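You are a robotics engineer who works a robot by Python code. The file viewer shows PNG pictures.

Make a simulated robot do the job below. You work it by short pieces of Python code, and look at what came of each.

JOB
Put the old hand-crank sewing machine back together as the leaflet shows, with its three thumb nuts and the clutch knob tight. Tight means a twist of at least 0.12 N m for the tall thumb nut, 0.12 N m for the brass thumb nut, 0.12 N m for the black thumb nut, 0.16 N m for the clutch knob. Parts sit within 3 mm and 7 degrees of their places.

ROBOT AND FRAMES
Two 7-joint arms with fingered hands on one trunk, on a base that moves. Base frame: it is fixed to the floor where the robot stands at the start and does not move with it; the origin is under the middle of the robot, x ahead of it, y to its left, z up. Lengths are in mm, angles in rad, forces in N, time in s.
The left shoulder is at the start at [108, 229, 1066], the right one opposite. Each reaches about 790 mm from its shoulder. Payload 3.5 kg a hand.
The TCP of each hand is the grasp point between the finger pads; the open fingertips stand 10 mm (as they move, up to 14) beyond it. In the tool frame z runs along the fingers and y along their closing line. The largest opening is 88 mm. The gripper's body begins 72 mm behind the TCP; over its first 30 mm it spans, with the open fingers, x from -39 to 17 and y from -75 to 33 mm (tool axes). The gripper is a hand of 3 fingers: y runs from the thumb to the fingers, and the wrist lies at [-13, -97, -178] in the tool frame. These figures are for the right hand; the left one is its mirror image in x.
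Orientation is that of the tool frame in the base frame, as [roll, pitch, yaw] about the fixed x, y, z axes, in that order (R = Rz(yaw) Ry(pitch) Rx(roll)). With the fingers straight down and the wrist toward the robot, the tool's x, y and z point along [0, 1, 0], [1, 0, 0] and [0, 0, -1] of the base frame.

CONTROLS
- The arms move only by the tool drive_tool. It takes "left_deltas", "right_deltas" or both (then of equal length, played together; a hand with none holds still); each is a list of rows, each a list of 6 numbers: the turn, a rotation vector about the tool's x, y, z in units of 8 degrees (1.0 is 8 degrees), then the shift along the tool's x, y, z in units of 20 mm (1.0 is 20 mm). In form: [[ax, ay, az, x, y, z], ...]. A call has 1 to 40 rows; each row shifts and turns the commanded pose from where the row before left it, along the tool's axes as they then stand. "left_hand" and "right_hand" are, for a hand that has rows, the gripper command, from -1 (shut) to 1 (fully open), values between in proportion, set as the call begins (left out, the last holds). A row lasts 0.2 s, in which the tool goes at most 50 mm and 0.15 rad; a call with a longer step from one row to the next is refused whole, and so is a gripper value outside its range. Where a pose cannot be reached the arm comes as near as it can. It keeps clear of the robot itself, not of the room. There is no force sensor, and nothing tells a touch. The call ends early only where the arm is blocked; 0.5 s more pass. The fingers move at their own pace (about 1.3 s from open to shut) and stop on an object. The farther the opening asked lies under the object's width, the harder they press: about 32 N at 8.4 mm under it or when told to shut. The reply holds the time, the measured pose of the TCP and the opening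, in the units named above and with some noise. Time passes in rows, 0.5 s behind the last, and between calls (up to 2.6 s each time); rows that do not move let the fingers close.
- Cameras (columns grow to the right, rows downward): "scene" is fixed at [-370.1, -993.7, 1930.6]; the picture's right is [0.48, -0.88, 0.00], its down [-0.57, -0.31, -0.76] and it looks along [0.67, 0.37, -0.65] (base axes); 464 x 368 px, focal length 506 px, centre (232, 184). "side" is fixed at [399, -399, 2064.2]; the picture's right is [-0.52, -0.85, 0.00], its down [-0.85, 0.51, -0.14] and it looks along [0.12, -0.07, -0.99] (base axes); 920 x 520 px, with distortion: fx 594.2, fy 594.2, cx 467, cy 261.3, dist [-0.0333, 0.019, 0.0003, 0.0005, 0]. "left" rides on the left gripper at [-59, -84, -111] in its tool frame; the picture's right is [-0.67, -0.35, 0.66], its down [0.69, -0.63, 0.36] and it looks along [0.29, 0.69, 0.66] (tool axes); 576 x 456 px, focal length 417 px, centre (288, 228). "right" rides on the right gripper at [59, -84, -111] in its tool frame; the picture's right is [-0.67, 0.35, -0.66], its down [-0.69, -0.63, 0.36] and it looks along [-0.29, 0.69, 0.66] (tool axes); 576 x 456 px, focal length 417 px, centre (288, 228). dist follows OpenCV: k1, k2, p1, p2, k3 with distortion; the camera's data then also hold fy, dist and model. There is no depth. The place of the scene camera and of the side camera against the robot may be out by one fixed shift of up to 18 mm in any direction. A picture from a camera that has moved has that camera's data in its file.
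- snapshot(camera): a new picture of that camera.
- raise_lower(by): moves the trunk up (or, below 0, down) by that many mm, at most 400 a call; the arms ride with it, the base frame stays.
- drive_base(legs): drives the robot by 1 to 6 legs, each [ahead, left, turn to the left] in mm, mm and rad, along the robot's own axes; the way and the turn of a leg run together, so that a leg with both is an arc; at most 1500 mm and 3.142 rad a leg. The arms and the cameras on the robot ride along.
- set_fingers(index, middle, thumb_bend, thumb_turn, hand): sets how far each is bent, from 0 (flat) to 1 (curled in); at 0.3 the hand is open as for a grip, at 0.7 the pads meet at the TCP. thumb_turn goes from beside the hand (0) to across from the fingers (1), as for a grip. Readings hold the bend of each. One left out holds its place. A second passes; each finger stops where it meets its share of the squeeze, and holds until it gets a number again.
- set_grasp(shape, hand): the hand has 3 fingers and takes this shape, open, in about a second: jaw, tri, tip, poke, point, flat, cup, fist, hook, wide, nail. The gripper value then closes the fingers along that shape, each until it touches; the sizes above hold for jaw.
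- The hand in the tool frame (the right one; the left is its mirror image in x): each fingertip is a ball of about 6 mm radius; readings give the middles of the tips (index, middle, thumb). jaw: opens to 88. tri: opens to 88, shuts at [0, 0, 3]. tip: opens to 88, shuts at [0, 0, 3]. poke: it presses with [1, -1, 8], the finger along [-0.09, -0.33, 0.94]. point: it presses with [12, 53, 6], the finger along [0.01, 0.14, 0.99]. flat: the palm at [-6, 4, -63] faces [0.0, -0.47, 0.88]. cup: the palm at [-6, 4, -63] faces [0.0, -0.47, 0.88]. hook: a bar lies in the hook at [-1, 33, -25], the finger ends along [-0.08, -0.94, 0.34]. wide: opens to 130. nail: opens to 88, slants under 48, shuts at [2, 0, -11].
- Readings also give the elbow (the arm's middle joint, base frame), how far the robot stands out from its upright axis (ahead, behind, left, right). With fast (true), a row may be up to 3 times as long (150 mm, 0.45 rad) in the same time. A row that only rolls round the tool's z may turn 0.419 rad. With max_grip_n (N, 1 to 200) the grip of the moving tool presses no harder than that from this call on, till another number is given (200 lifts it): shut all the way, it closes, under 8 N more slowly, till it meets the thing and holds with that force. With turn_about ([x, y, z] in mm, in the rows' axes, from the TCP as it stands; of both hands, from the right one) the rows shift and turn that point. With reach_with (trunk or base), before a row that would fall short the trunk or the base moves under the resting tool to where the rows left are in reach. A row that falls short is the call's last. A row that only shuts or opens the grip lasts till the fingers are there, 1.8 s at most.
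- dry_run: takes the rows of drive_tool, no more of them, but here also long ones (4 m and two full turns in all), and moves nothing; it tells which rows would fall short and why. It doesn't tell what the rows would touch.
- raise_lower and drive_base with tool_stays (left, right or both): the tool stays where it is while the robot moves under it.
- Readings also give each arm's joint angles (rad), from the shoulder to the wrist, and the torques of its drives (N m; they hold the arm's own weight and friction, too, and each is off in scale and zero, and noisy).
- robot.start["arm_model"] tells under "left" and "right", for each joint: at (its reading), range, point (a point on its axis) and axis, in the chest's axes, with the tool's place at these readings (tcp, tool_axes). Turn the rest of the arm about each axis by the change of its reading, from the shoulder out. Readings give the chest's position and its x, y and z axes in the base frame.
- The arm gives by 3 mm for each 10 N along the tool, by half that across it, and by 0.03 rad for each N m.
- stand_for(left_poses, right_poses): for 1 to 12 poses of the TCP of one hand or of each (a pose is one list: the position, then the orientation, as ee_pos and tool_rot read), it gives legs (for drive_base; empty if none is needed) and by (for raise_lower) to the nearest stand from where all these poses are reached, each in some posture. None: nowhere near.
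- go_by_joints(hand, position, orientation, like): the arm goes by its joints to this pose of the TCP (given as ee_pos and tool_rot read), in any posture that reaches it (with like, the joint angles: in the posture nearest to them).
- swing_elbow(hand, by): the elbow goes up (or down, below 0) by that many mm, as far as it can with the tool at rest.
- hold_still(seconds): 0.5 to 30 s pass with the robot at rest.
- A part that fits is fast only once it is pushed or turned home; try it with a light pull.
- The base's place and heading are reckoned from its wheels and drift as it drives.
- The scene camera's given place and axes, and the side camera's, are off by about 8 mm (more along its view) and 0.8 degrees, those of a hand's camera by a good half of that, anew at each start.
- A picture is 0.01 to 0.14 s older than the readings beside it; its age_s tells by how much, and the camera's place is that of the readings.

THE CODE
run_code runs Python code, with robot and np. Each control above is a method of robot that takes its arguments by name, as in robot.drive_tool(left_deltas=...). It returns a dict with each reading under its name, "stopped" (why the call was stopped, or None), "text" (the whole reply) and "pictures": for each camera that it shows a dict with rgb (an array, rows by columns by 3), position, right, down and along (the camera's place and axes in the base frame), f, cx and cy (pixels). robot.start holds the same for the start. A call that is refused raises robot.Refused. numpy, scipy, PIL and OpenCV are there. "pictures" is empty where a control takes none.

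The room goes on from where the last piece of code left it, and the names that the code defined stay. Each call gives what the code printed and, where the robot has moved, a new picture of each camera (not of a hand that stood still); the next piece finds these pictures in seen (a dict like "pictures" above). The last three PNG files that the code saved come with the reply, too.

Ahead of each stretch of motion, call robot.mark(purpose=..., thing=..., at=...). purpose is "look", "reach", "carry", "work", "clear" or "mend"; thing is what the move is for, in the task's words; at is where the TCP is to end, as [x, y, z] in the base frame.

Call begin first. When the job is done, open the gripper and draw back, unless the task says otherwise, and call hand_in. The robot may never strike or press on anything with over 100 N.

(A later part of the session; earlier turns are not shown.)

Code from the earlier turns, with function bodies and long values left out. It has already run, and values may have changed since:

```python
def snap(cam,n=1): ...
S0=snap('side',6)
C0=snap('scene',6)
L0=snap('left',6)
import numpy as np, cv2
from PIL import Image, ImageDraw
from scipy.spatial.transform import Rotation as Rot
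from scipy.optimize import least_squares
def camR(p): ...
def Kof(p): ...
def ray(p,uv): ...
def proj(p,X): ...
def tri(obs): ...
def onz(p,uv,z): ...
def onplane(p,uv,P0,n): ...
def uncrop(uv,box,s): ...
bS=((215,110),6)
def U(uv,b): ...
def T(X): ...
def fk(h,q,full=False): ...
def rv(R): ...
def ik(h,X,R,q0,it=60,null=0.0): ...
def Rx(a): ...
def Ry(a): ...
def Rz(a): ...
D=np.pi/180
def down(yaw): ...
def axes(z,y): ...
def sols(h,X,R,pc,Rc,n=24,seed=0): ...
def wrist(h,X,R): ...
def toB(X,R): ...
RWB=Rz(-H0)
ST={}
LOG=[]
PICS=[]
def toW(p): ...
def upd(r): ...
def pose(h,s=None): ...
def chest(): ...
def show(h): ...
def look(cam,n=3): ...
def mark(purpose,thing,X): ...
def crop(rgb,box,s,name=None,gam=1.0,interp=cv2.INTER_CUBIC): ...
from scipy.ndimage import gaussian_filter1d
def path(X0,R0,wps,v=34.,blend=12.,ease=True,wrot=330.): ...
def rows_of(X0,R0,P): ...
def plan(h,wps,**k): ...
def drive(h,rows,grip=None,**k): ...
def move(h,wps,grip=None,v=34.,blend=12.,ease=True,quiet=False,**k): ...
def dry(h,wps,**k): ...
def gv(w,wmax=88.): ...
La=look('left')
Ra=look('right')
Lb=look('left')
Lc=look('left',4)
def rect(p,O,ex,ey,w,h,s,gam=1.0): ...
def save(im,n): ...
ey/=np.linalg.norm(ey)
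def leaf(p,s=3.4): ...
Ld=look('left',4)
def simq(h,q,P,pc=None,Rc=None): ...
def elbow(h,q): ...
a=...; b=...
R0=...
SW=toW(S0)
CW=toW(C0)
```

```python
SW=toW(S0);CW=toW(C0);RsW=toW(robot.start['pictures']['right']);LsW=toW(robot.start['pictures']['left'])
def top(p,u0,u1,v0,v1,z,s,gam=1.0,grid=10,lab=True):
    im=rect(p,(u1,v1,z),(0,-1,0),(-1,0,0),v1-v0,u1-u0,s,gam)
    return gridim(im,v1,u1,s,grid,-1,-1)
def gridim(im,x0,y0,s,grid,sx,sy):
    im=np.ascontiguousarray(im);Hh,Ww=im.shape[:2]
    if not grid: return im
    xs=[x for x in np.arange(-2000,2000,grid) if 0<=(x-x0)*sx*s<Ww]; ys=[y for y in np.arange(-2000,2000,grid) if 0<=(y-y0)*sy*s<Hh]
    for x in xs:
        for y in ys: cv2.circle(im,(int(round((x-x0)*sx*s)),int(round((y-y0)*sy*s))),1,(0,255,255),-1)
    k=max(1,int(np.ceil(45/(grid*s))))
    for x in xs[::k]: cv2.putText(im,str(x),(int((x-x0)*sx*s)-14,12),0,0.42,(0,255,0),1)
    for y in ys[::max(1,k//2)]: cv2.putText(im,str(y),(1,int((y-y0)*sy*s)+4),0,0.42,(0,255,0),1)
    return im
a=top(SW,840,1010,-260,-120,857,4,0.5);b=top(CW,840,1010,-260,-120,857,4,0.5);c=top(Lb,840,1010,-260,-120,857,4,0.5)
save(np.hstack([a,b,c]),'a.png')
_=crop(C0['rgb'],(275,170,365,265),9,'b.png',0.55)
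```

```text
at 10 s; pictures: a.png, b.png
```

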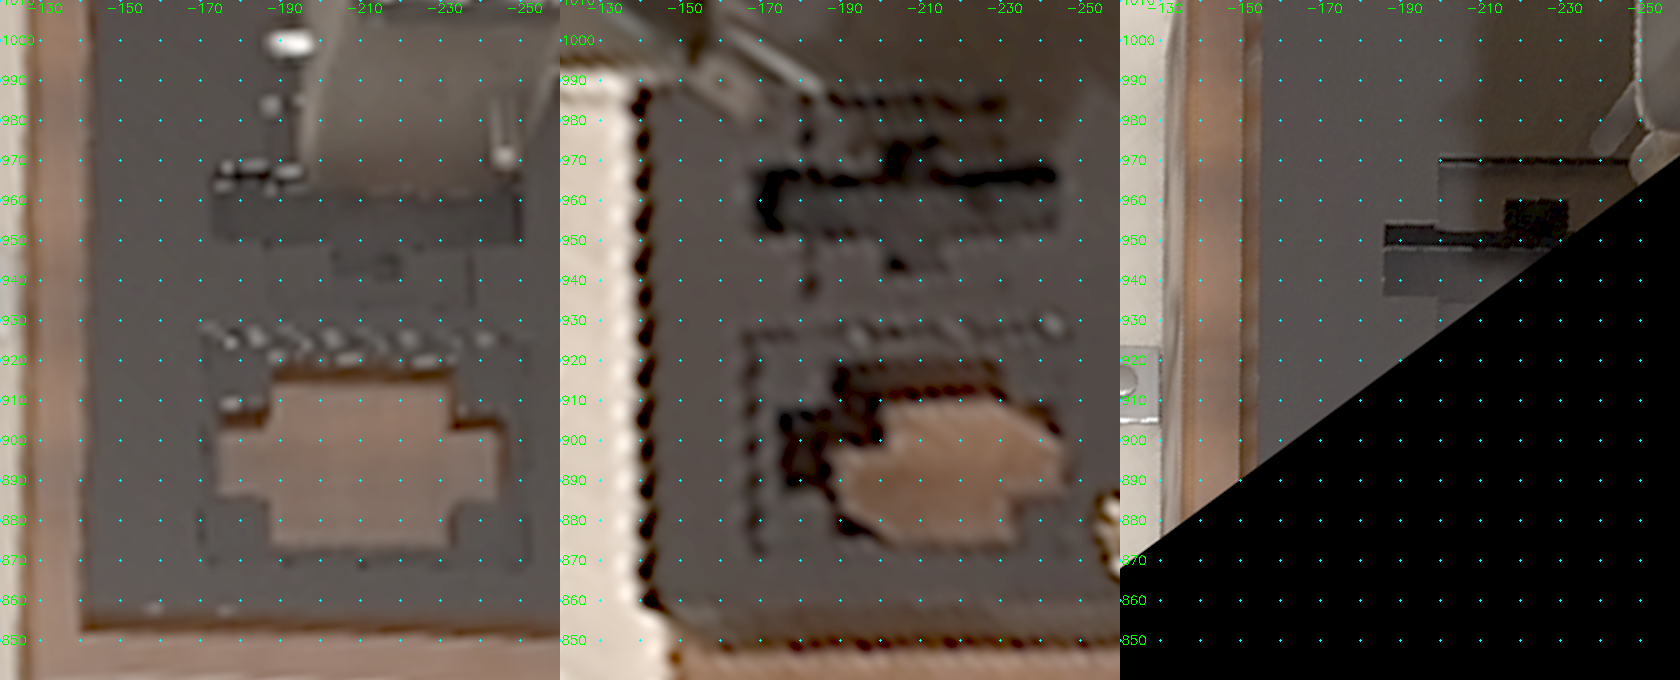

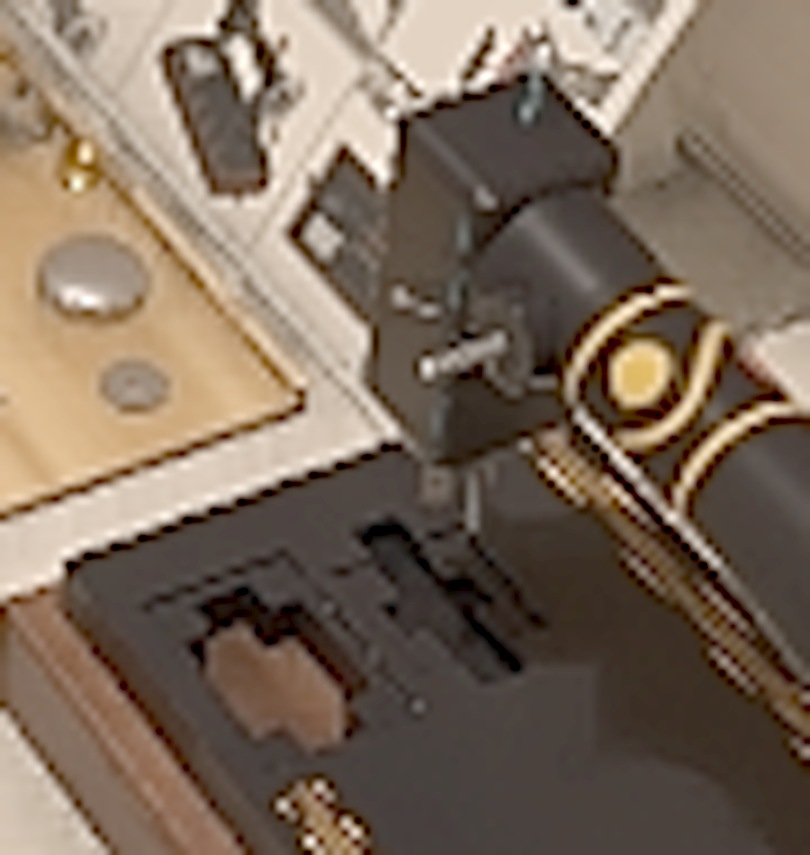

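```python
for nm,uv in dict(botFR=(445,465),topFR=(470,235),topFL=(402,120),botFL=(370,378),pin=(400,295)).items():
    print(nm,onplane(CW,uncrop(uv,(275,170),9),(927,0,0),(1,0,0)))
def tilt(yaw,phi): return down(yaw)@Ry(phi*D)   # phi>0: fingers point toward +x tool, hand leans to -x
print(tilt(-90,12))
mark('reach','the shuttle race (grey ring)',(838,410,870))
r=upd(robot.set_grasp(shape='tip',hand='left')); print(ST['left_fingertips'],ST['left_bend'],ST['left_width'])
Le=look('left')
r=move('left',[((838,410,870),tilt(35,12))],grip=gv(62))
print(ST['left_fingertips'],ST['left_bend'])
Lf=look('left',4)
_=crop(Lf['rgb'],(0,0,576,456),2.5,'a.png',0.8)
```

```text
botFR [ 927.   -239.39  961.33]
topFR [ 927.   -233.61 1049.86]
topFL [ 927.   -194.42 1063.6 ]
botFL [ 927.   -197.29  961.35]
pin [ 927.   -205.76 1003.11]
[[ 0.98  0.    0.21]
 [ 0.   -1.    0.  ]
 [ 0.21  0.   -0.98]]
[[0.1, 47.9, 1.5], [7.2, -2.9, -36.0], [-0.3, -50.7, 0.9]] [0.31, 0.9, 0.33, 0.97] 85.9
left t 13.5 X [837.2 409.5 868.8] z [-0.117, 0.17, -0.978] y [0.817, 0.577, 0.003] w 63.2 elb [ 519.  410. 1164.] q [ 1.43  2.27 -1.49  2.36  1.34 -1.25  1.66]
   err [-0.8 -0.5 -1.2] [ 0.  -0.2  0.2]
[[0.2, 37.0, 4.0], [6.9, -2.7, -40.0], [0.9, -37.4, 2.8]] [0.41, 0.93, 0.42, 0.99]
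at 13 s; pictures: scene, left, side, a.png
```

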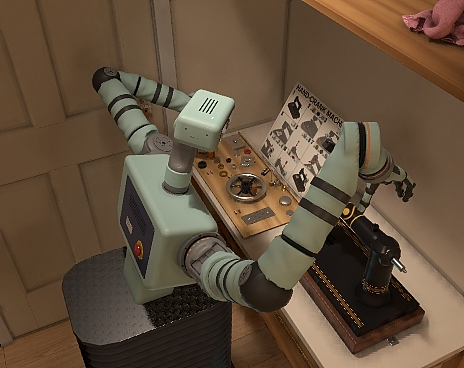

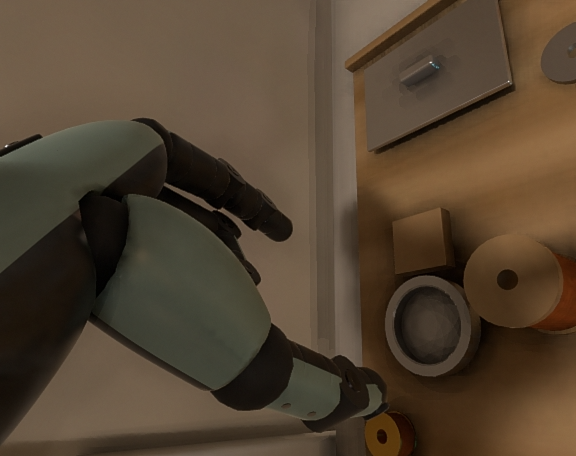

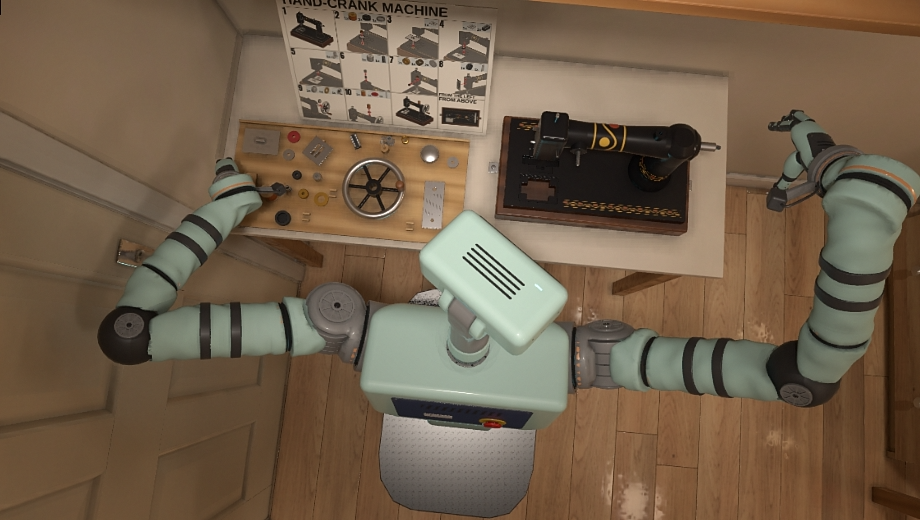

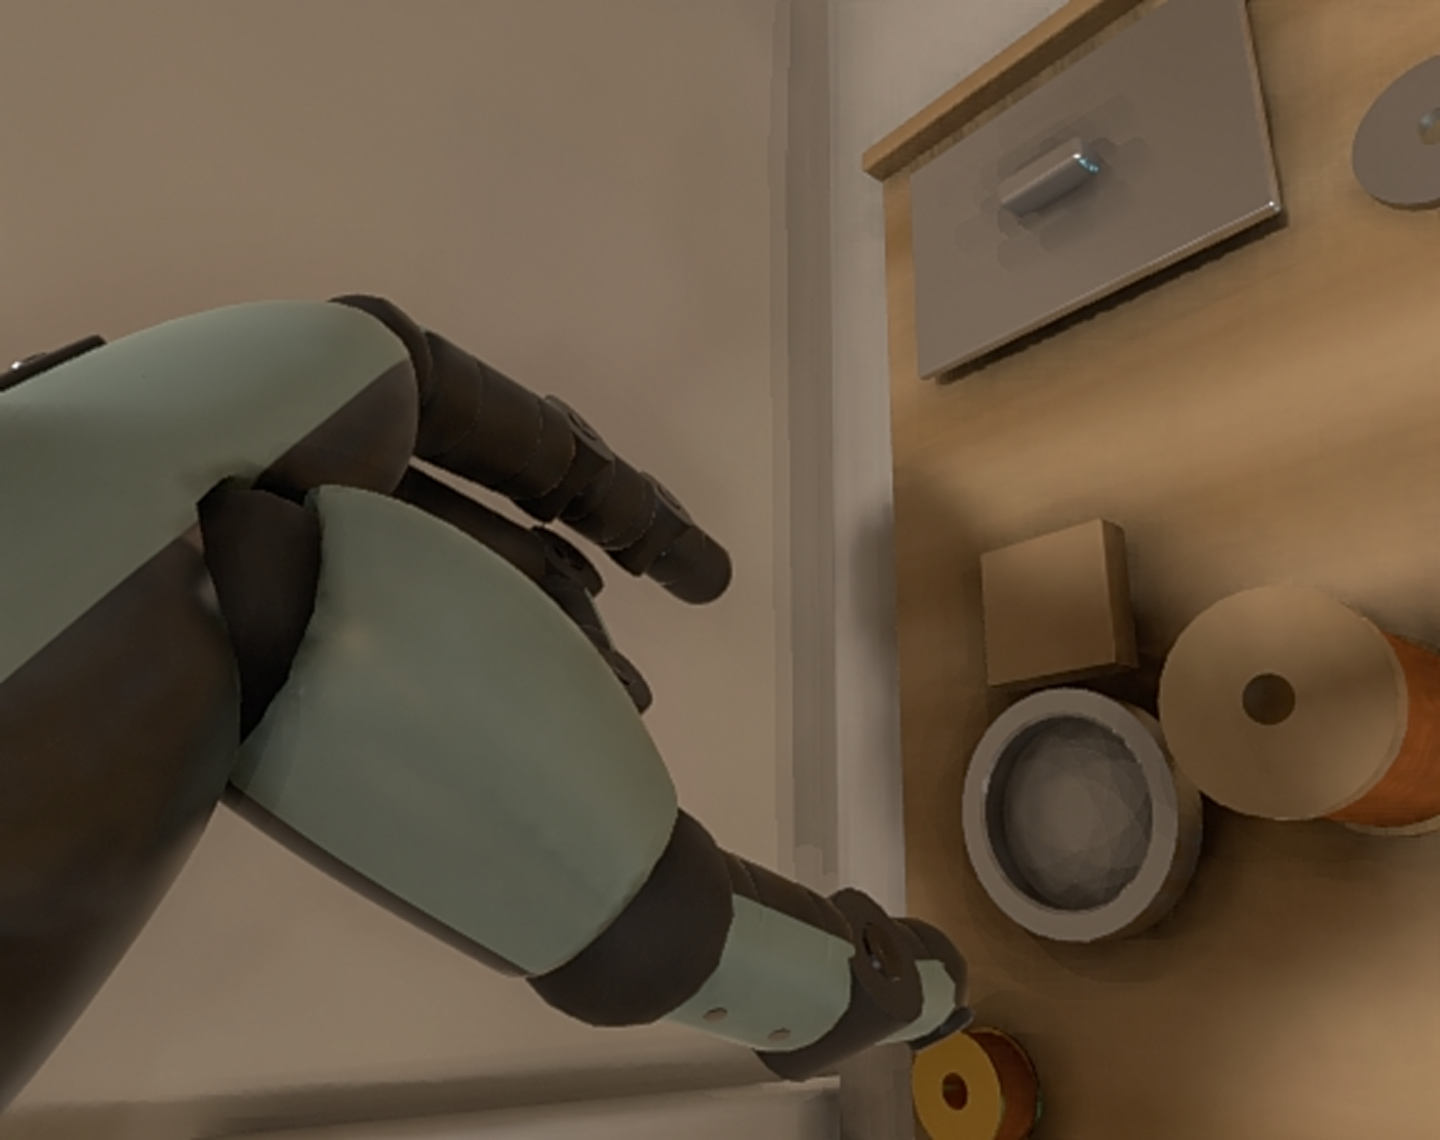

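```python
offs=[];Rs_=[]
for p in PICS:
    if p['cam']=='left':
        X,R=pose('left',p['st']); offs.append(R.T@(p['position']-X)); Rs_.append(camR(p)@R)
print(np.array(offs),np.mean(offs,0))
u_,s_,vt_=np.linalg.svd(np.mean(Rs_,0)); print((u_@vt_).round(4).tolist())
def circ3(C,n,r,N=48):
    n=np.array(n,float);n/=np.linalg.norm(n);a=np.cross(n,[1,0,0] if abs(n[0])<0.9 else [0,1,0]);a/=np.linalg.norm(a);b=np.cross(n,a)
    t=np.linspace(0,2*np.pi,N,endpoint=False)[:,None];return np.array(C,float)+r*(np.cos(t)*a+np.sin(t)*b)
def view(p,c,half,s,gam=0.8,pts=(),col=(0,255,0),grid=0):
    if np.isscalar(half): half=(half,half)
    x0=int(round(c[0]-half[0]));y0=int(round(c[1]-half[1]));w=int(2*half[0]);h=int(2*half[1])
    M=np.array([[s,0,(0.5-x0)*s-0.5],[0,s,(0.5-y0)*s-0.5]],float)
    im=cv2.warpAffine(p['rgb'],M,(int(w*s),int(h*s)),flags=cv2.INTER_CUBIC)
    im=(255*(im/255.)**gam).astype(np.uint8)
    cols=[(0,255,0),(255,0,0),(0,160,255),(255,255,0),(255,0,255)]
    for i,Pp in enumerate(pts):
        Pp=np.array(Pp,float); Pp=Pp.reshape(-1,Pp.shape[-1])
        uv=proj(p,Pp) if Pp.shape[1]==3 else Pp
        for a in uv:
            q=M@np.r_[a,1]; cv2.circle(im,(int(round(q[0]*4)),int(round(q[1]*4))),5,cols[i%5],-1,cv2.LINE_AA,2)
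    g=grid or (10 if s>=4 else 20 if s>=2.4 else 50)
    for x in range((x0//g+1)*g,x0+w,g):
        X=int((x+0.5-x0)*s-0.5);cv2.line(im,(X,0),(X,6),(255,255,0),1);cv2.putText(im,str(x),(X-12,18),0,0.38,(255,255,0),1)
    for y in range((y0//g+1)*g,y0+h,g):
        Y=int((y+0.5-y0)*s-0.5);cv2.line(im,(0,Y),(6,Y),(255,255,0),1);cv2.putText(im,str(y),(7,Y+4),0,0.38,(255,255,0),1)
    return im
def ballpts(p,C,r):
    d=C-p['position'];L=np.linalg.norm(d);return circ3(C-d*(r/L)**2,d,r*np.sqrt(1-(r/L)**2),32)
ims=[]
for p in (Ld,Le,Lf):
    X,R=pose('left',p['st']);F=[X+R@np.array(f) for f in p['st']['left_fingertips']]
    ims.append(np.vstack([view(p,proj(p,F[0])-[10,-5],35,7,0.6,[ballpts(p,f,6) for f in F]),view(p,proj(p,F[2])-[0,5],35,7,0.6,[ballpts(p,f,6) for f in F])]))
save(np.hstack(ims),'a.png')
```

```text
[[ -57.58  -84.33 -109.59]
 [ -58.91  -84.83 -110.33]
 [ -59.6   -85.53 -111.07]
 [ -57.98  -86.21 -109.84]
 [ -58.36  -85.04 -110.12]
 [ -60.    -85.45 -112.12]] [ -58.74  -85.23 -110.51]
[[-0.6705, -0.3474, 0.6556], [0.6849, -0.6295, 0.3669], [0.2852, 0.695, 0.66]]
at 13 s; pictures: a.png
```

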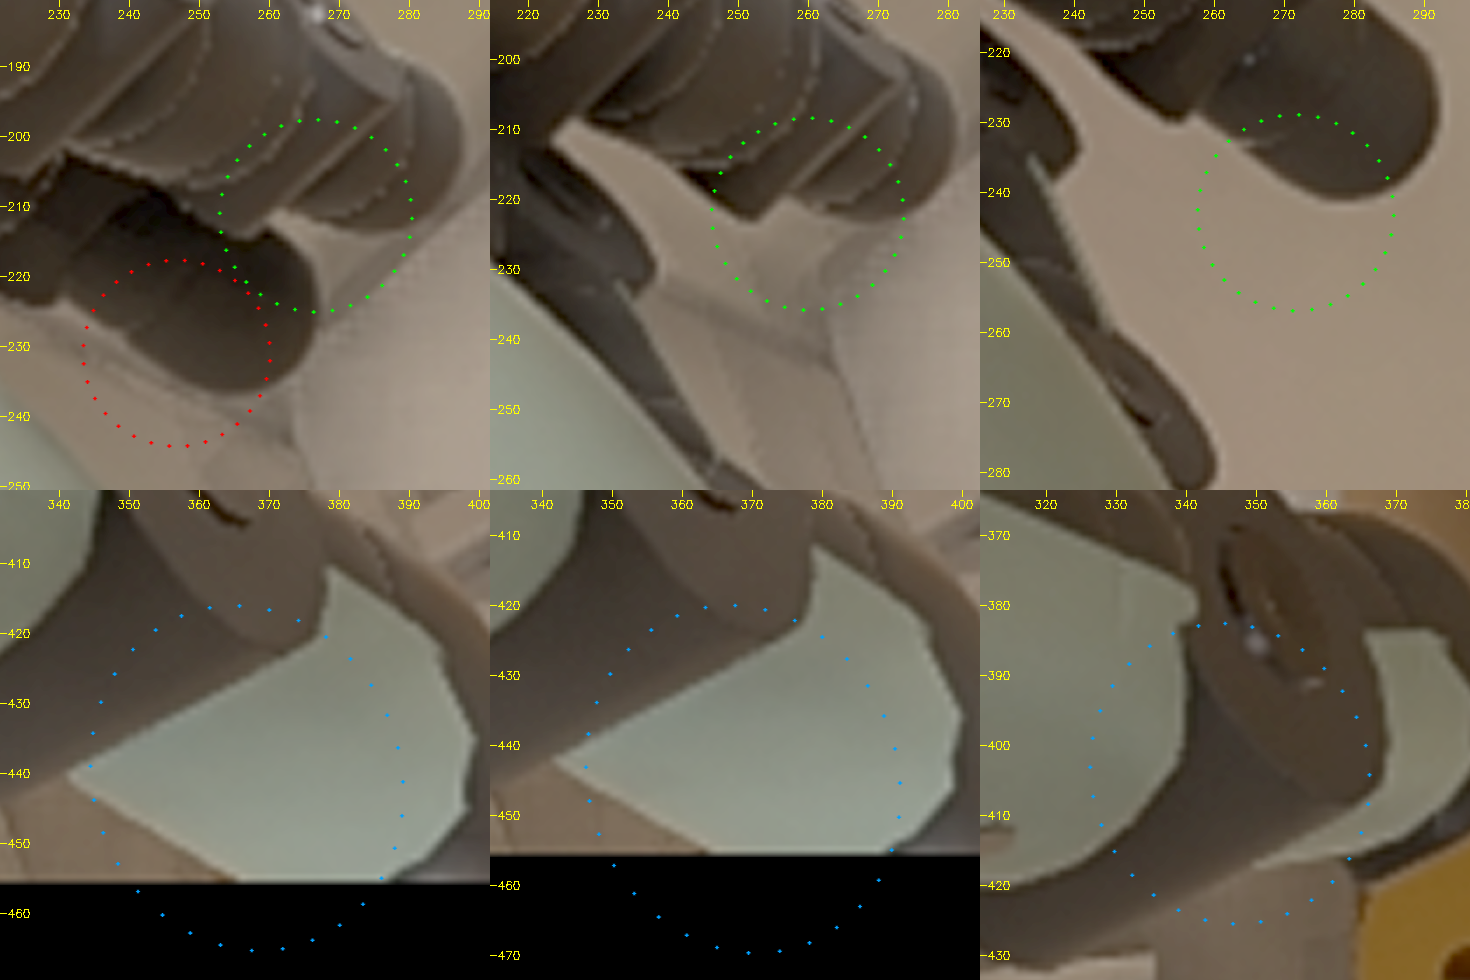

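```python
lib5=r'''
MOFF={'left':np.array([-59,-84.4,-110.9]),'right':np.array([59,-84.4,-110.9])}
_m=np.array([[-0.6705,-0.3474,0.6556],[0.6849,-0.6295,0.3669],[0.2852,0.695,0.66]]);_u,_s,_v=np.linalg.svd(_m);_m=_u@_v
MROT={'left':_m,'right':np.diag([-1,1,1])@_m@np.diag([-1,1,1])}
if 'CAL' not in globals(): CAL={'left':np.zeros(6),'right':np.zeros(6)}
def raw(p):
    if 'pos0' not in p:
        u,s,v=np.linalg.svd(camR(p)); p['pos0']=np.array(p['position']);p['R0']=u@v
    return p['pos0'],p['R0']
def G(p):
    c,Rc=raw(p);h=p['cam'];R=Rc.T@MROT[h];return c-R@MOFF[h],R
def setcal(p,d=None,e=None):
    c,Rc=raw(p);d=CAL[p['cam']] if d is None else d
    if e is not None: d=d+e
    R=Rot.from_rotvec(d[3:]*D).as_matrix()@Rc
    p['position']=c+Rc.T@d[:3];p['right'],p['down'],p['along']=R
    return p
def recal():
    for p in PICS:
        if p['cam'] in CAL: setcal(p)
_look=look if '_look' not in globals() else _look
def look(cam,n=3):
    p=_look(cam,n)
    if cam in CAL: setcal(p)
    return p
def gpose(h):
    p=toW(robot.snapshot(camera=h)['pictures'][h]);p['cam']=h;return G(p)
def tips(p):
    X,R=G(p);return [X+R@np.array(f) for f in p['st'][p['cam']+'_fingertips']]
def edges(p,uv,nrm,rng=3.,pol=0,ch=None):
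    im=p['rgb'].astype(np.float32)
    t=np.arange(-rng-1,rng+1.01,0.25);tan=np.c_[-nrm[:,1],nrm[:,0]]
    prof=0
    for o in(-0.8,0,0.8):
        Q=(uv[:,None]+nrm[:,None]*t[None,:,None]+tan[:,None]*o).astype(np.float32)
        prof=prof+cv2.remap(im,Q[...,0],Q[...,1],cv2.INTER_CUBIC,borderMode=cv2.BORDER_REPLICATE)/3
    g=gaussian_filter1d(prof,2.0,axis=1,order=1)*4
    m=np.linalg.norm(g,axis=2)/1.73 if pol==0 else pol*(g.mean(2) if ch is None else g@np.array(ch,float))
    m[:,:4]=-1e3;m[:,-4:]=-1e3
    i=m.argmax(1);k=np.arange(len(uv));a,b,c=m[k,i-1],m[k,i],m[k,i+1]
    ok=(a>-1e2)&(c>-1e2)&(uv[:,0]>2)&(uv[:,1]>2)&(uv[:,0]<im.shape[1]-3)&(uv[:,1]<im.shape[0]-3)
    s=t[i]+0.25*np.where(ok,0.5*(a-c)/np.where(np.abs(a-2*b+c)<1e-9,1,a-2*b+c),0)
    return uv+nrm*s[:,None],np.where(ok,b,0)
def fitball2d(p,c,r,a0,a1,rng=3):
    for it in range(3):
        t=np.linspace(a0,a1,40)*D;n=np.c_[np.cos(t),np.sin(t)]
        e,w=edges(p,np.array(c)+r*n,n,rng if it==0 else 2,1);k=w>0.3*np.median(w)
        f=least_squares(lambda x:np.linalg.norm(e[k]-x[:2],axis=1)-x[2],np.r_[c,r],loss='soft_l1',f_scale=0.3)
        c,r=f.x[:2],f.x[2]
    return c,r,np.std(f.fun)
'''
open('lib5.py','w').write(lib5); exec(lib5)
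recal()
print(gpose('right')[0],G(Ra)[0],pose('right')[0])
for p,c,r,a0,a1 in[(Ld,(274,201),13,-50,110),(Ld,(254,223),13,-20,115),(Le,(268,210),13,-50,110),(Lf,(279,228),13.5,-50,115)]:
    print(fitball2d(p,c,r,a0,a1),proj(p,tips(p)).round(1).tolist(),[round(417.2*6/np.linalg.norm(f-p['position']),1) for f in tips(p)])
save(np.hstack([top(p,880,1030,230,490,777,3,0.7,grid=10) for p in(Ld,Lf)]),'a.png')
```

```text
[ 839.11 -502.89 1268.87] [ 839.24 -505.44 1266.81] [ 838.2  -502.74 1268.2 ]
(array([274.63, 200.9 ]), np.float64(13.031403315683463), np.float64(0.1041508965690988)) [[268.2, 215.7], [248.3, 235.2], [369.4, 447.7]] [np.float64(13.7), np.float64(13.2), np.float64(19.2)]
(array([254.72, 224.52]), np.float64(12.43441876814059), np.float64(0.0633604334661196)) [[268.2, 215.7], [248.3, 235.2], [369.4, 447.7]] [np.float64(13.7), np.float64(13.2), np.float64(19.2)]
(array([268.55, 210.54]), np.float64(12.779253109375606), np.float64(0.150862798055668)) [[260.9, 224.4], [209.2, 299.8], [369.4, 447.7]] [np.float64(13.7), np.float64(19.4), np.float64(19.2)]
(array([278.73, 227.74]), np.float64(13.554440935985136), np.float64(0.06820441104425516)) [[272.6, 242.8], [199.1, 295.2], [348.3, 405.7]] [np.float64(14.1), np.float64(19.8), np.float64(18.3)]
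at 13 s; pictures: a.png
```

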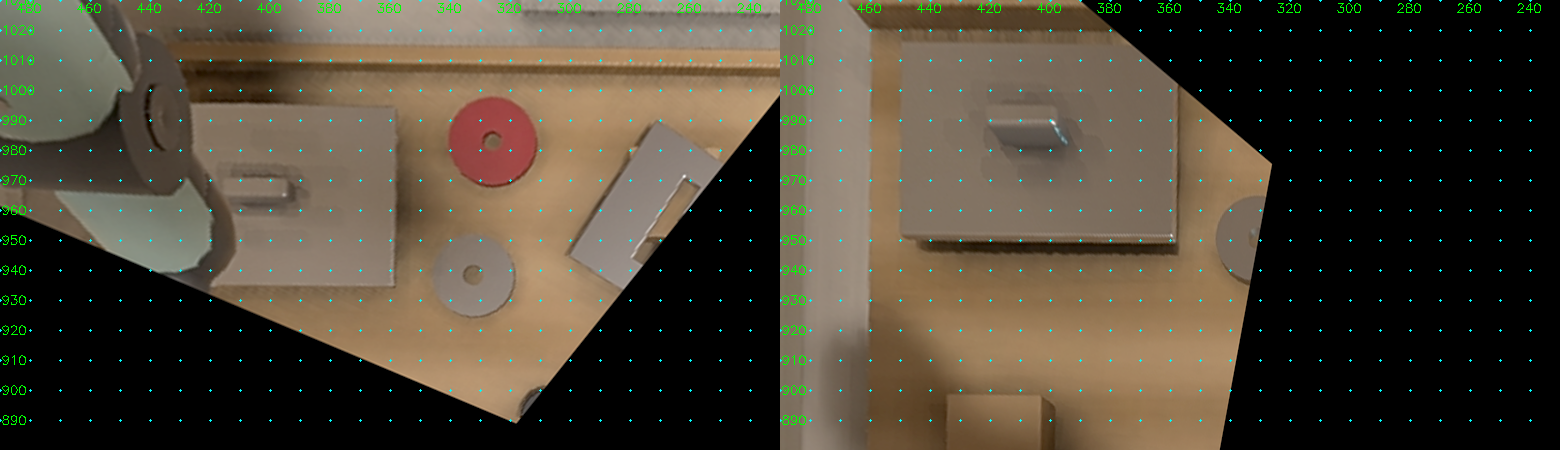

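```python
HM=np.zeros((456,576),np.uint8)
cv2.fillPoly(HM,[np.array([(0,125),(150,110),(175,128),(255,160),(298,200),(290,235),(262,245),(285,310),(380,365),(415,440),(415,456),(300,456),(215,395),(90,325),(0,456)])],255)
HM=cv2.dilate(HM,np.ones((7,7),np.uint8))
def planemap(p,O,ex,ey,w,h,s):
    gx,gy=np.meshgrid(np.arange(int(w*s))/s,np.arange(int(h*s))/s)
    X=np.array(O,float)+gx[...,None]*np.array(ex,float)+gy[...,None]*np.array(ey,float)
    uv=proj(p,X.reshape(-1,3)).reshape(gx.shape+(2,)).astype(np.float32)
    front=((X-p['position'])@p['along'])>20
    im=cv2.remap(cv2.cvtColor(p['rgb'],cv2.COLOR_RGB2GRAY),uv[...,0],uv[...,1],cv2.INTER_CUBIC)
    hm=HM if p['cam']=='left' else HM[:,::-1].copy()
    m=cv2.remap(255-hm,uv[...,0],uv[...,1],cv2.INTER_NEAREST)*front
    return im,m.astype(np.uint8),uv
def matchplane(p,q,pl,s=2.,T=14,S=24,thr=0.9,n=40):
    a,ma,ua=planemap(p,*pl,s);b,mb,ub=planemap(q,*pl,s)
    m=cv2.erode(ma,np.ones((2*T+3,)*2,np.uint8))&cv2.erode(mb,np.ones((2*T+13,)*2,np.uint8))
    m[:T+S+1]=0;m[-T-S-1:]=0;m[:,:T+S+1]=0;m[:,-T-S-1:]=0
    a=cv2.GaussianBlur(a.astype(np.float32),(0,0),1.2);b=cv2.GaussianBlur(b.astype(np.float32),(0,0),1.2)
    c=cv2.goodFeaturesToTrack(a,n,0.05,18,mask=m,blockSize=9);out=[]
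    if c is None: return out
    for x,y in c.reshape(-1,2).astype(int):
        r=cv2.matchTemplate(b[y-T-S:y+T+S+1,x-T-S:x+T+S+1],a[y-T:y+T+1,x-T:x+T+1],cv2.TM_CCOEFF_NORMED)
        j,i=np.unravel_index(r.argmax(),r.shape)
        if r[j,i]<thr or not(0<i<2*S and 0<j<2*S): continue
        dx=0.5*(r[j,i-1]-r[j,i+1])/(r[j,i-1]-2*r[j,i]+r[j,i+1]);dy=0.5*(r[j-1,i]-r[j+1,i])/(r[j-1,i]-2*r[j,i]+r[j+1,i])
        xb,yb=x+i-S+dx,y+j-S+dy
        out.append([(p['id'],ua[y,x].astype(float)),(q['id'],cv2.remap(ub,np.float32([[xb]]),np.float32([[yb]]),cv2.INTER_LINEAR).ravel().astype(float))])
    return out
PL_leaf=(np.array([1175,350,1048.])-10*ey,(0,-1,0),ey,470,340)
TR=[]
for p,q in[(La,Lb),(Lb,Lc),(Lc,Ld),(La,Lc),(Lb,Ld),(La,Ld)]:
    m=matchplane(p,q,PL_leaf);TR+=m
    if m:
        t=[tri([(PICS[i],uv) for i,uv in o]) for o in m]
        print(p['id'],q['id'],len(m),'gap',np.median([e[0] for X,e in t]).round(2),'plane d',np.percentile([(X-[1175,0,1048])@np.cross(ey,[0,1,0]) for X,e in t],[10,50,90]))
save(np.vstack([np.hstack([view(Ld,(470,375),(80,70),5,0.7),view(Lf,(496,70),(80,70),5,0.7)]),np.hstack([view(La,(470,386),(80,70),5,0.7),view(Lb,(460,300),(80,70),5,0.7)])]),'a.png')
```

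```text
0 2 35 gap 0.15 plane d [-19.16 -15.23  -8.79]
2 3 1 gap 3.71 plane d [-20.32 -20.32 -20.32]
3 4 3 gap 0.43 plane d [-19.86 -18.54 -15.07]
0 3 1 gap 0.42 plane d [-12.03 -12.03 -12.03]
2 4 2 gap 1.24 plane d [6.9  7.28 7.67]
0 4 11 gap 0.5 plane d [-9.67 -6.51  8.95]
at 13 s; pictures: a.png
```

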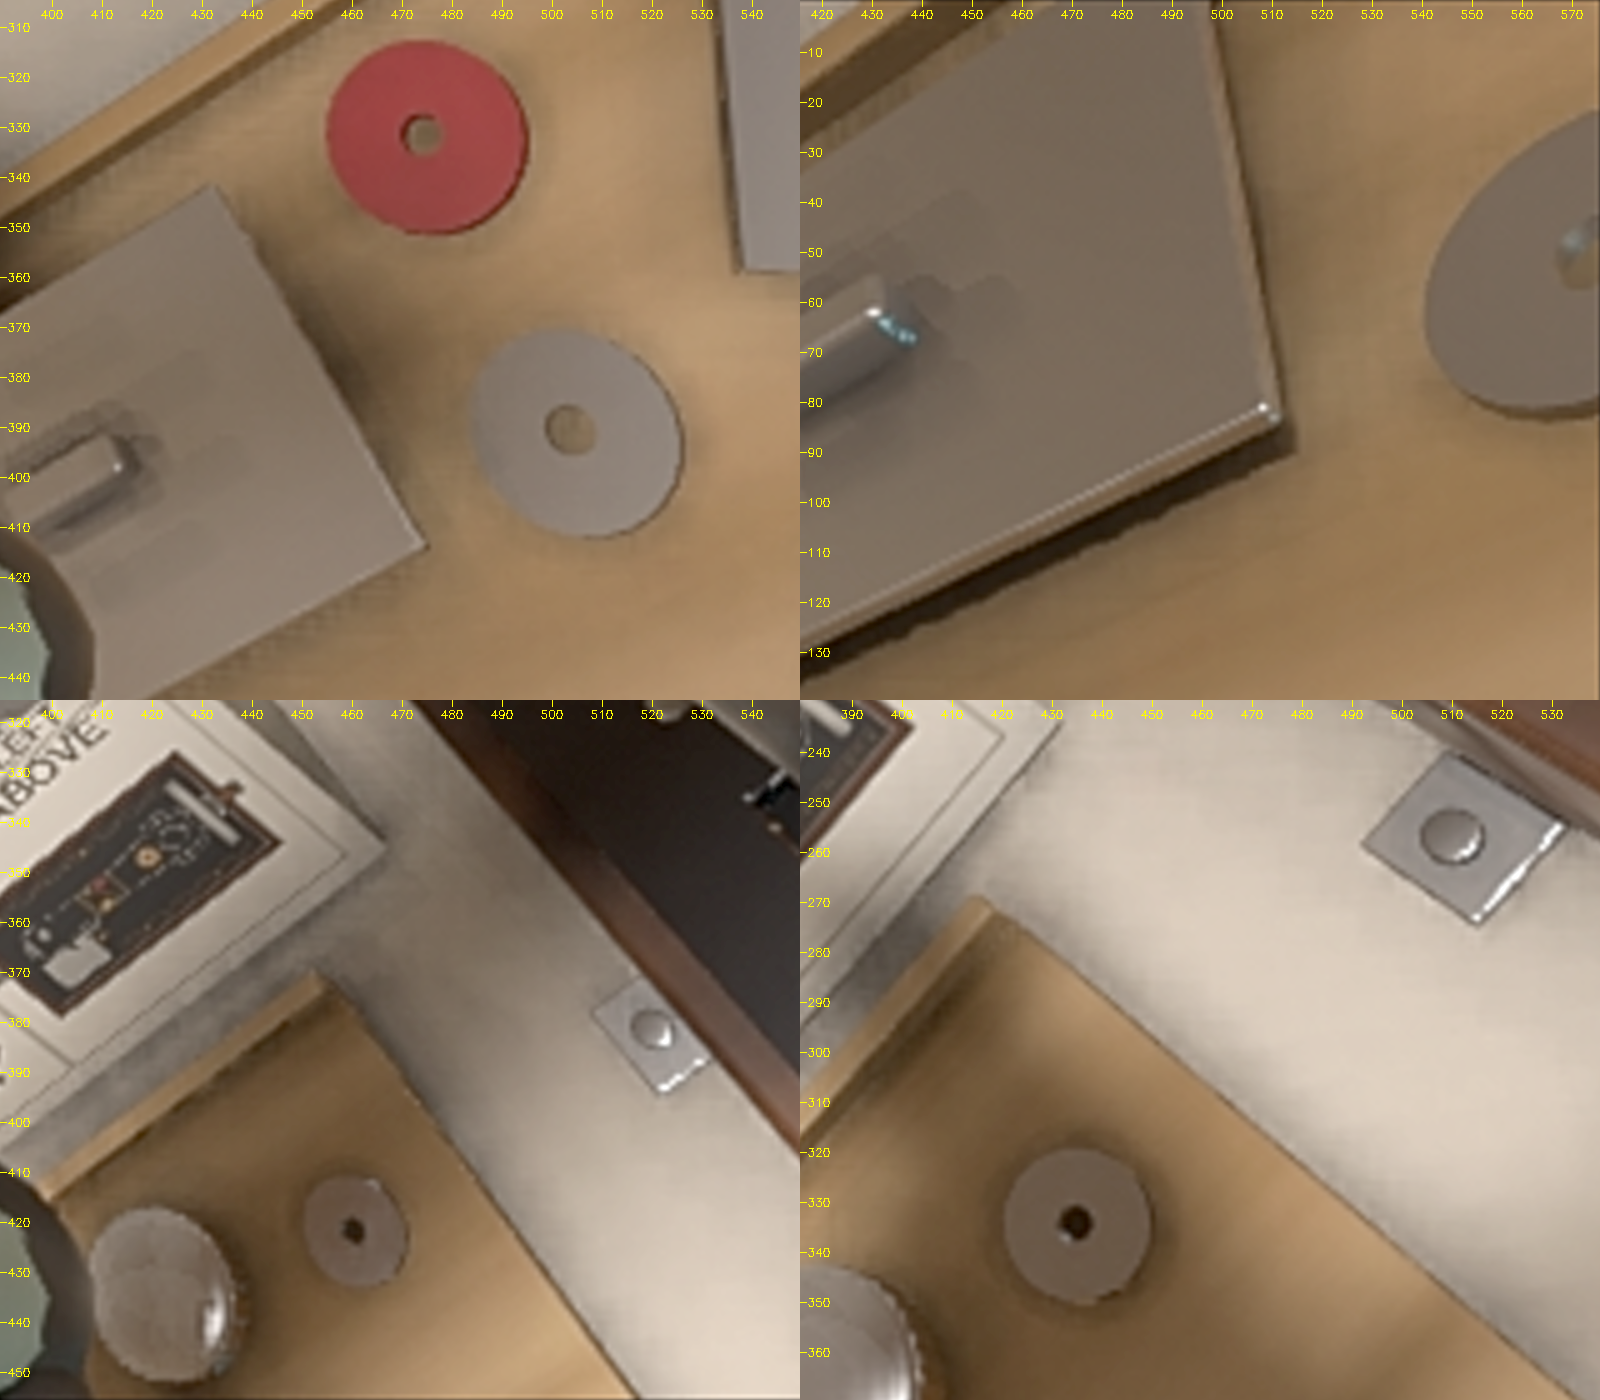

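```python
Xs=np.array([tri([(PICS[i],uv) for i,uv in o])[0] for o in TR[:35]])
nl=np.cross(ey,[0,1,0])
PL_leaf=(np.array([1175,350,1048.])-10*ey-16*nl,(0,-1,0),ey,470,340)
TR=[]
for p,q in[(La,Lb),(Lb,Lc),(Lc,Ld),(La,Lc),(Lb,Ld),(La,Ld)]:
    m=matchplane(p,q,PL_leaf,thr=0.88);TR+=m
    if m:
        t=[tri([(PICS[i],uv) for i,uv in o]) for o in m]
        print(p['id'],q['id'],len(m),'gap',np.median([e[0] for X,e in t]).round(2),'plane d',np.percentile([(X-[1175,0,1048])@nl for X,e in t],[10,50,90]))
NLEAF=len(TR)
TR+=[[(4,(473.4,413.2)),(6,(508.6,81.3))],[(4,(413,397.8)),(6,(430.3,62.2))],[(4,(503.6,390.3)),(6,(573.5,49.5))],
     [(0,(460.1,421.5)),(2,(434.6,334))],[(0,(520,381.2)),(2,(510,257))],[(0,(508,378)),(2,(492,258.5))]]
TIPS=[(4,0,(274.63,200.9)),(4,1,(254.72,224.52)),(5,0,(268.55,210.54)),(6,0,(278.73,227.74))]
def BA(h,TR,TIPS,sp=0.25,sr=0.03,stip=4.,verbose=True):
    TR=[o for o in TR if PICS[o[0][0]]['cam']==h]
    ids=sorted({i for o in TR for i,_ in o}|{t[0] for t in TIPS});ix={i:k for k,i in enumerate(ids)}
    nt=len(TR);oi=np.array([ix[i] for o in TR for i,_ in o]);ot=np.array([k for k,o in enumerate(TR) for _ in o]);ouv=np.array([uv for o in TR for _,uv in o],float)
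    def res(x,full=False):
        C=[];Rr=[]
        for k,i in enumerate(ids):
            p=setcal(PICS[i],x[:6],x[6+6*k:12+6*k]*np.r_[[sp]*3,[sr]*3]);C.append(p['position']);Rr.append(camR(p))
        C=np.array(C)[oi];Rr=np.array(Rr)[oi]
        n=np.c_[(ouv-[288,228])/417.2,np.ones(len(ouv))];d=np.einsum('nji,nj->ni',Rr,n);d/=np.linalg.norm(d,axis=1)[:,None]
        M=np.eye(3)-d[:,:,None]*d[:,None,:];w=np.ones(len(d))
        for it in range(2):
            A=np.zeros((nt,3,3));b=np.zeros((nt,3));np.add.at(A,ot,M*w[:,None,None]);np.add.at(b,ot,np.einsum('nij,nj->ni',M,C)*w[:,None])
            X=np.linalg.solve(A,b[...,None])[...,0];w=1e4/np.sum((X[ot]-C)**2,1)
        c=np.einsum('nij,nj->ni',Rr,X[ot]-C);e=c[:,:2]/c[:,2:]*417.2+[288,228]-ouv
        et=np.array([proj(PICS[i],tips(PICS[i])[k])-uv for i,k,uv in TIPS]).reshape(-1,2)
        if full: return e,et,X
        e=e/0.3; e=np.sign(e)*np.sqrt(2*(np.sqrt(1+e*e)-1))
        return np.r_[e.ravel(),et.ravel()/stip,x[:3]/4,x[3:6]/0.4,x[6:]]
    f=least_squares(res,np.r_[CAL[h],np.zeros(6*len(ids))]);e,et,X=res(f.x,True)
    sd=np.sqrt(np.diag(np.linalg.inv(f.jac.T@f.jac)))[:6]
    if verbose:
        print('cal',f.x[:6],'sd',sd,'rms px',np.sqrt(np.mean(e**2)).round(2),'med',np.median(np.abs(e)).round(2));print('tip res',et.round(1).tolist())
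        print('pose corr',{i:(f.x[6+6*k:12+6*k]*np.r_[[sp]*3,[sr]*3]).round(2).tolist() for k,i in enumerate(ids)} if verbose>1 else np.abs(f.x[6:]).max().round(1))
    recal();return f.x[:6],X,e
c,X,e=BA('left',TR,TIPS,verbose=2); print(X[NLEAF:],e[2*NLEAF:].round(1).tolist())
c2,X,e=BA('left',TR,TIPS,stip=40.)
```

```text
0 2 38 gap 0.16 plane d [-19.17 -15.76  -9.06]
2 3 28 gap 0.32 plane d [-32.33 -29.91 -27.24]
3 4 2 gap 0.73 plane d [-19.56 -17.12 -14.67]
0 3 11 gap 1.84 plane d [-27.56 -26.88 -21.81]
2 4 26 gap 0.19 plane d [-22.91 -20.08 -16.99]
0 4 19 gap 0.71 plane d [-17.72 -13.08  -9.42]
cal [-3.7   4.57  7.51  0.45 -0.13 -0.01] sd [0.83 0.82 0.96 0.07 0.12 0.09] rms px 0.2 med 0.03
tip res [[0.2, 0.7], [-0.9, -2.2], [-1.0, -0.4], [1.5, 0.9]]
pose corr {0: [-0.07, 0.07, -0.11, 0.01, 0.01, -0.02], 2: [0.12, -0.16, 0.17, -0.03, -0.01, 0.0], 3: [-0.14, 0.24, -0.08, 0.03, 0.01, 0.0], 4: [0.13, -0.23, 0.07, -0.02, -0.01, 0.01], 5: [-0.01, -0.0, -0.0, -0.0, 0.0, 0.0], 6: [-0.05, 0.09, -0.01, 0.0, 0.0, 0.0]}
[[ 930.62  360.42  797.82]
 [ 955.69  390.49  806.04]
 [ 935.02  337.    791.62]
 [ 948.35  -28.83  791.24]
 [ 947.3  -118.99  783.92]
 [ 958.33 -109.78  782.82]] [[0.2, -0.1], [-0.2, 0.1], [0.2, -0.1], [-0.1, 0.1], [-0.4, 0.2], [0.3, -0.1], [0.1, 0.0], [-0.1, 0.0], [0.0, 0.0], [-0.0, -0.0], [-0.3, -0.1], [0.2, -0.0]]
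cal [-3.12  5.17  7.88  0.45 -0.12  0.  ] sd [2.72 1.99 1.58 0.07 0.15 0.12] rms px 0.2 med 0.03
tip res [[-1.2, -0.8], [-2.3, -3.6], [-2.4, -1.8], [0.1, -0.5]]
pose corr 1.0
at 13 s; pictures: none, as the robot has not moved
```

```python
CAL['left']=c; recal()
lib6=r'''
def basis(n):
    n=np.array(n,float);n/=np.linalg.norm(n);a=np.cross(n,[1,0,0] if abs(n[0])<0.9 else [0,1,0]);a/=np.linalg.norm(a);return a,np.cross(n,a),n
def cdist(p,e,C,n,r):
    # signed pixel distance of image points e from the projected circle
    c=np.array(p['position']);d=np.c_[(e-[p['cx'],p['cy']])/p['f'],np.ones(len(e))]@camR(p)
    Q=c+d*(((C-c)@n)/(d@n))[:,None];w=Q-C;w/=np.linalg.norm(w,axis=1)[:,None]
    a=proj(p,C+r*w);t=proj(p,C+r*w+0.05*np.cross(n,w))-a;t/=np.linalg.norm(t,axis=1)[:,None]
    return (e-a)[:,0]*t[:,1]-(e-a)[:,1]*t[:,0]
def cedge(p,C,n,r,rng,pol=0,arc=None,ch=None,mask=None,thr=1.2,N=72):
    P=circ3(C,n,r,N);uv=proj(p,P);t=np.roll(uv,-1,0)-np.roll(uv,1,0);t/=np.linalg.norm(t,axis=1)[:,None]
    nr=np.c_[t[:,1],-t[:,0]];c=uv.mean(0);nr*=np.sign(np.sum(nr*(uv-c),1))[:,None]
    e,w=edges(p,uv,nr,rng,pol,ch);k=w>thr
    if arc is not None:
        ang=np.degrees(np.arctan2(*(uv-c).T[::-1]));arcs=arc if isinstance(arc,list) else [arc]
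        k&=np.any([((ang-a0)%360)<=((a1-a0)%360) for a0,a1 in arcs],0)
    if mask is not None: k&=mask(uv)
    return e[k]
def fitc(specs,C,n,radii,free='xyzr',rngs=(4,2.5,1.5),offs=None,verbose=True):
    # specs: (pic, ring index, dict(pol,arc,ch)); radii/offs per ring (offs along n). free: x,y,z,r,n,o
    C=np.array(C,float);a,b,n=basis(n);radii=np.array(radii,float);offs=np.zeros(len(radii)) if offs is None else np.array(offs,float)
    m=len(radii);x=np.r_[C,0,0,radii,offs]
    fr=np.r_[['x' in free,'y' in free,'z' in free,'n' in free,'n' in free],['r' in free]*m,[False]+['o' in free]*(m-1)].astype(bool)
    def un(x):
        nn=n+x[3]*a+x[4]*b;return x[:3],nn/np.linalg.norm(nn),x[5:5+m],x[5+m:]
    for rng in rngs:
        C_,n_,r_,o_=un(x);E=[cedge(p,C_+o_[k]*n_,n_,r_[k],rng,**kw) for p,k,kw in specs]
        def res(y):
            z=x.copy();z[fr]=y;C_,n_,r_,o_=un(z)
            return np.concatenate([cdist(p,e,C_+o_[k]*n_,n_,r_[k]) for (p,k,kw),e in zip(specs,E) if len(e)])
        f=least_squares(res,x[fr],loss='cauchy',f_scale=0.35);x[fr]=f.x
    C_,n_,r_,o_=un(x)
    if verbose: print('C',C_.round(2),'n',n_.round(3).tolist() if 'n' in free else '','r',r_.round(2),'o',o_.round(2) if m>1 else '','N',[len(e) for e in E],'med',np.median(np.abs(f.fun)).round(2))
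    return dict(C=C_,n=n_,r=r_,o=o_,E=E,rings=[circ3(C_+o*n_,n_,r) for r,o in zip(r_,o_)])
UP=np.array([0,0,1.])
'''
open('lib6.py','w').write(lib6); exec(lib6)
ZB=789.
C=onz(Lf,(428,326),801); print(C)
f=fitc([(Lf,0,dict(arc=(40,300))),(Lf,1,dict(pol=1))],C,UP,[21.5,16.5],free='xyr')
race=f
blk=[onz(Lf,np.array(uv)/2.5,797) for uv in[(982,553),(1100,517),(1117,665),(988,687)]];print(np.array(blk))
sp=fitc([(Lf,0,{})],onz(Lf,(507,280),832),UP,[15],free='xyr')
save(view(Lf,(470,320),(105,130),4.5,0.7,f['rings']+[circ3(np.r_[f['C'][:2],ZB],UP,f['r'][0]),np.r_[sp['rings'][0],circ3(np.r_[sp['C'][:2],ZB],UP,sp['r'][0])]]),'a.png')
print(onz(Lf,(381.5,436.5),803))
```

```text
[831.05 407.9  801.  ]
C [832.03 409.43 801.  ] n  r [21.63 16.57] o [0. 0.] N [51, 72] med 0.21
[[884.73 425.47 797.  ]
 [884.63 398.66 797.  ]
 [856.57 398.46 797.  ]
 [857.05 426.2  797.  ]]
C [839.54 358.28 832.  ] n  r [14.63] o  N [66] med 0.44
[784.93 434.78 803.  ]
at 13 s; pictures: a.png
```

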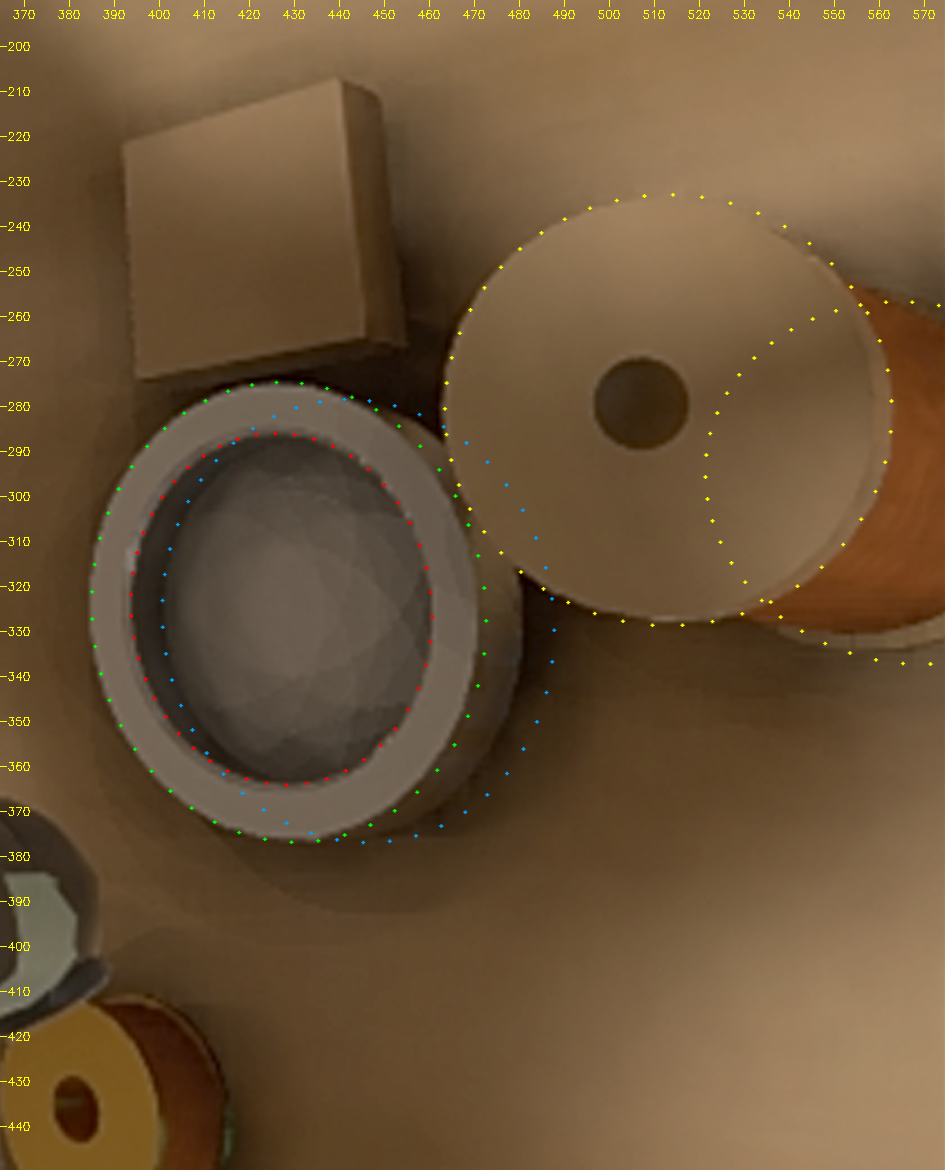

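```python
S1=look('side',3);C1=look('scene',3)
import glob,json
fs=sorted(glob.glob('pics/*_side.png'));print(fs[-8:])
Sprev=dict(SW);Sprev['rgb']=np.array(Image.open(fs[-5]).convert('RGB'))
save(np.vstack([np.hstack([view(p,(270,180),50,5.2,0.7) for p in(SW,Sprev,S1)]),np.hstack([view(p,(215,155),30,520/60,0.7) for p in(CW,C1,C1)])]),'a.png')
print(Lf['position'],camR(Lf),proj(Lf,(870,356,789)),proj(Lf,(870,356,828)))
```

```text
['pics/033_side.png', 'pics/042_side.png', 'pics/051_side.png', 'pics/057_side.png', 'pics/067_side.png', 'pics/069_side.png', 'pics/070_side.png', 'pics/071_side.png']
[812.46 302.17 963.38] [[ 0.02 -0.63 -0.78]
 [-0.95  0.24 -0.21]
 [ 0.32  0.74 -0.59]] [554.52 216.48] [507.22 189.48]
at 13 s; pictures: a.png
```

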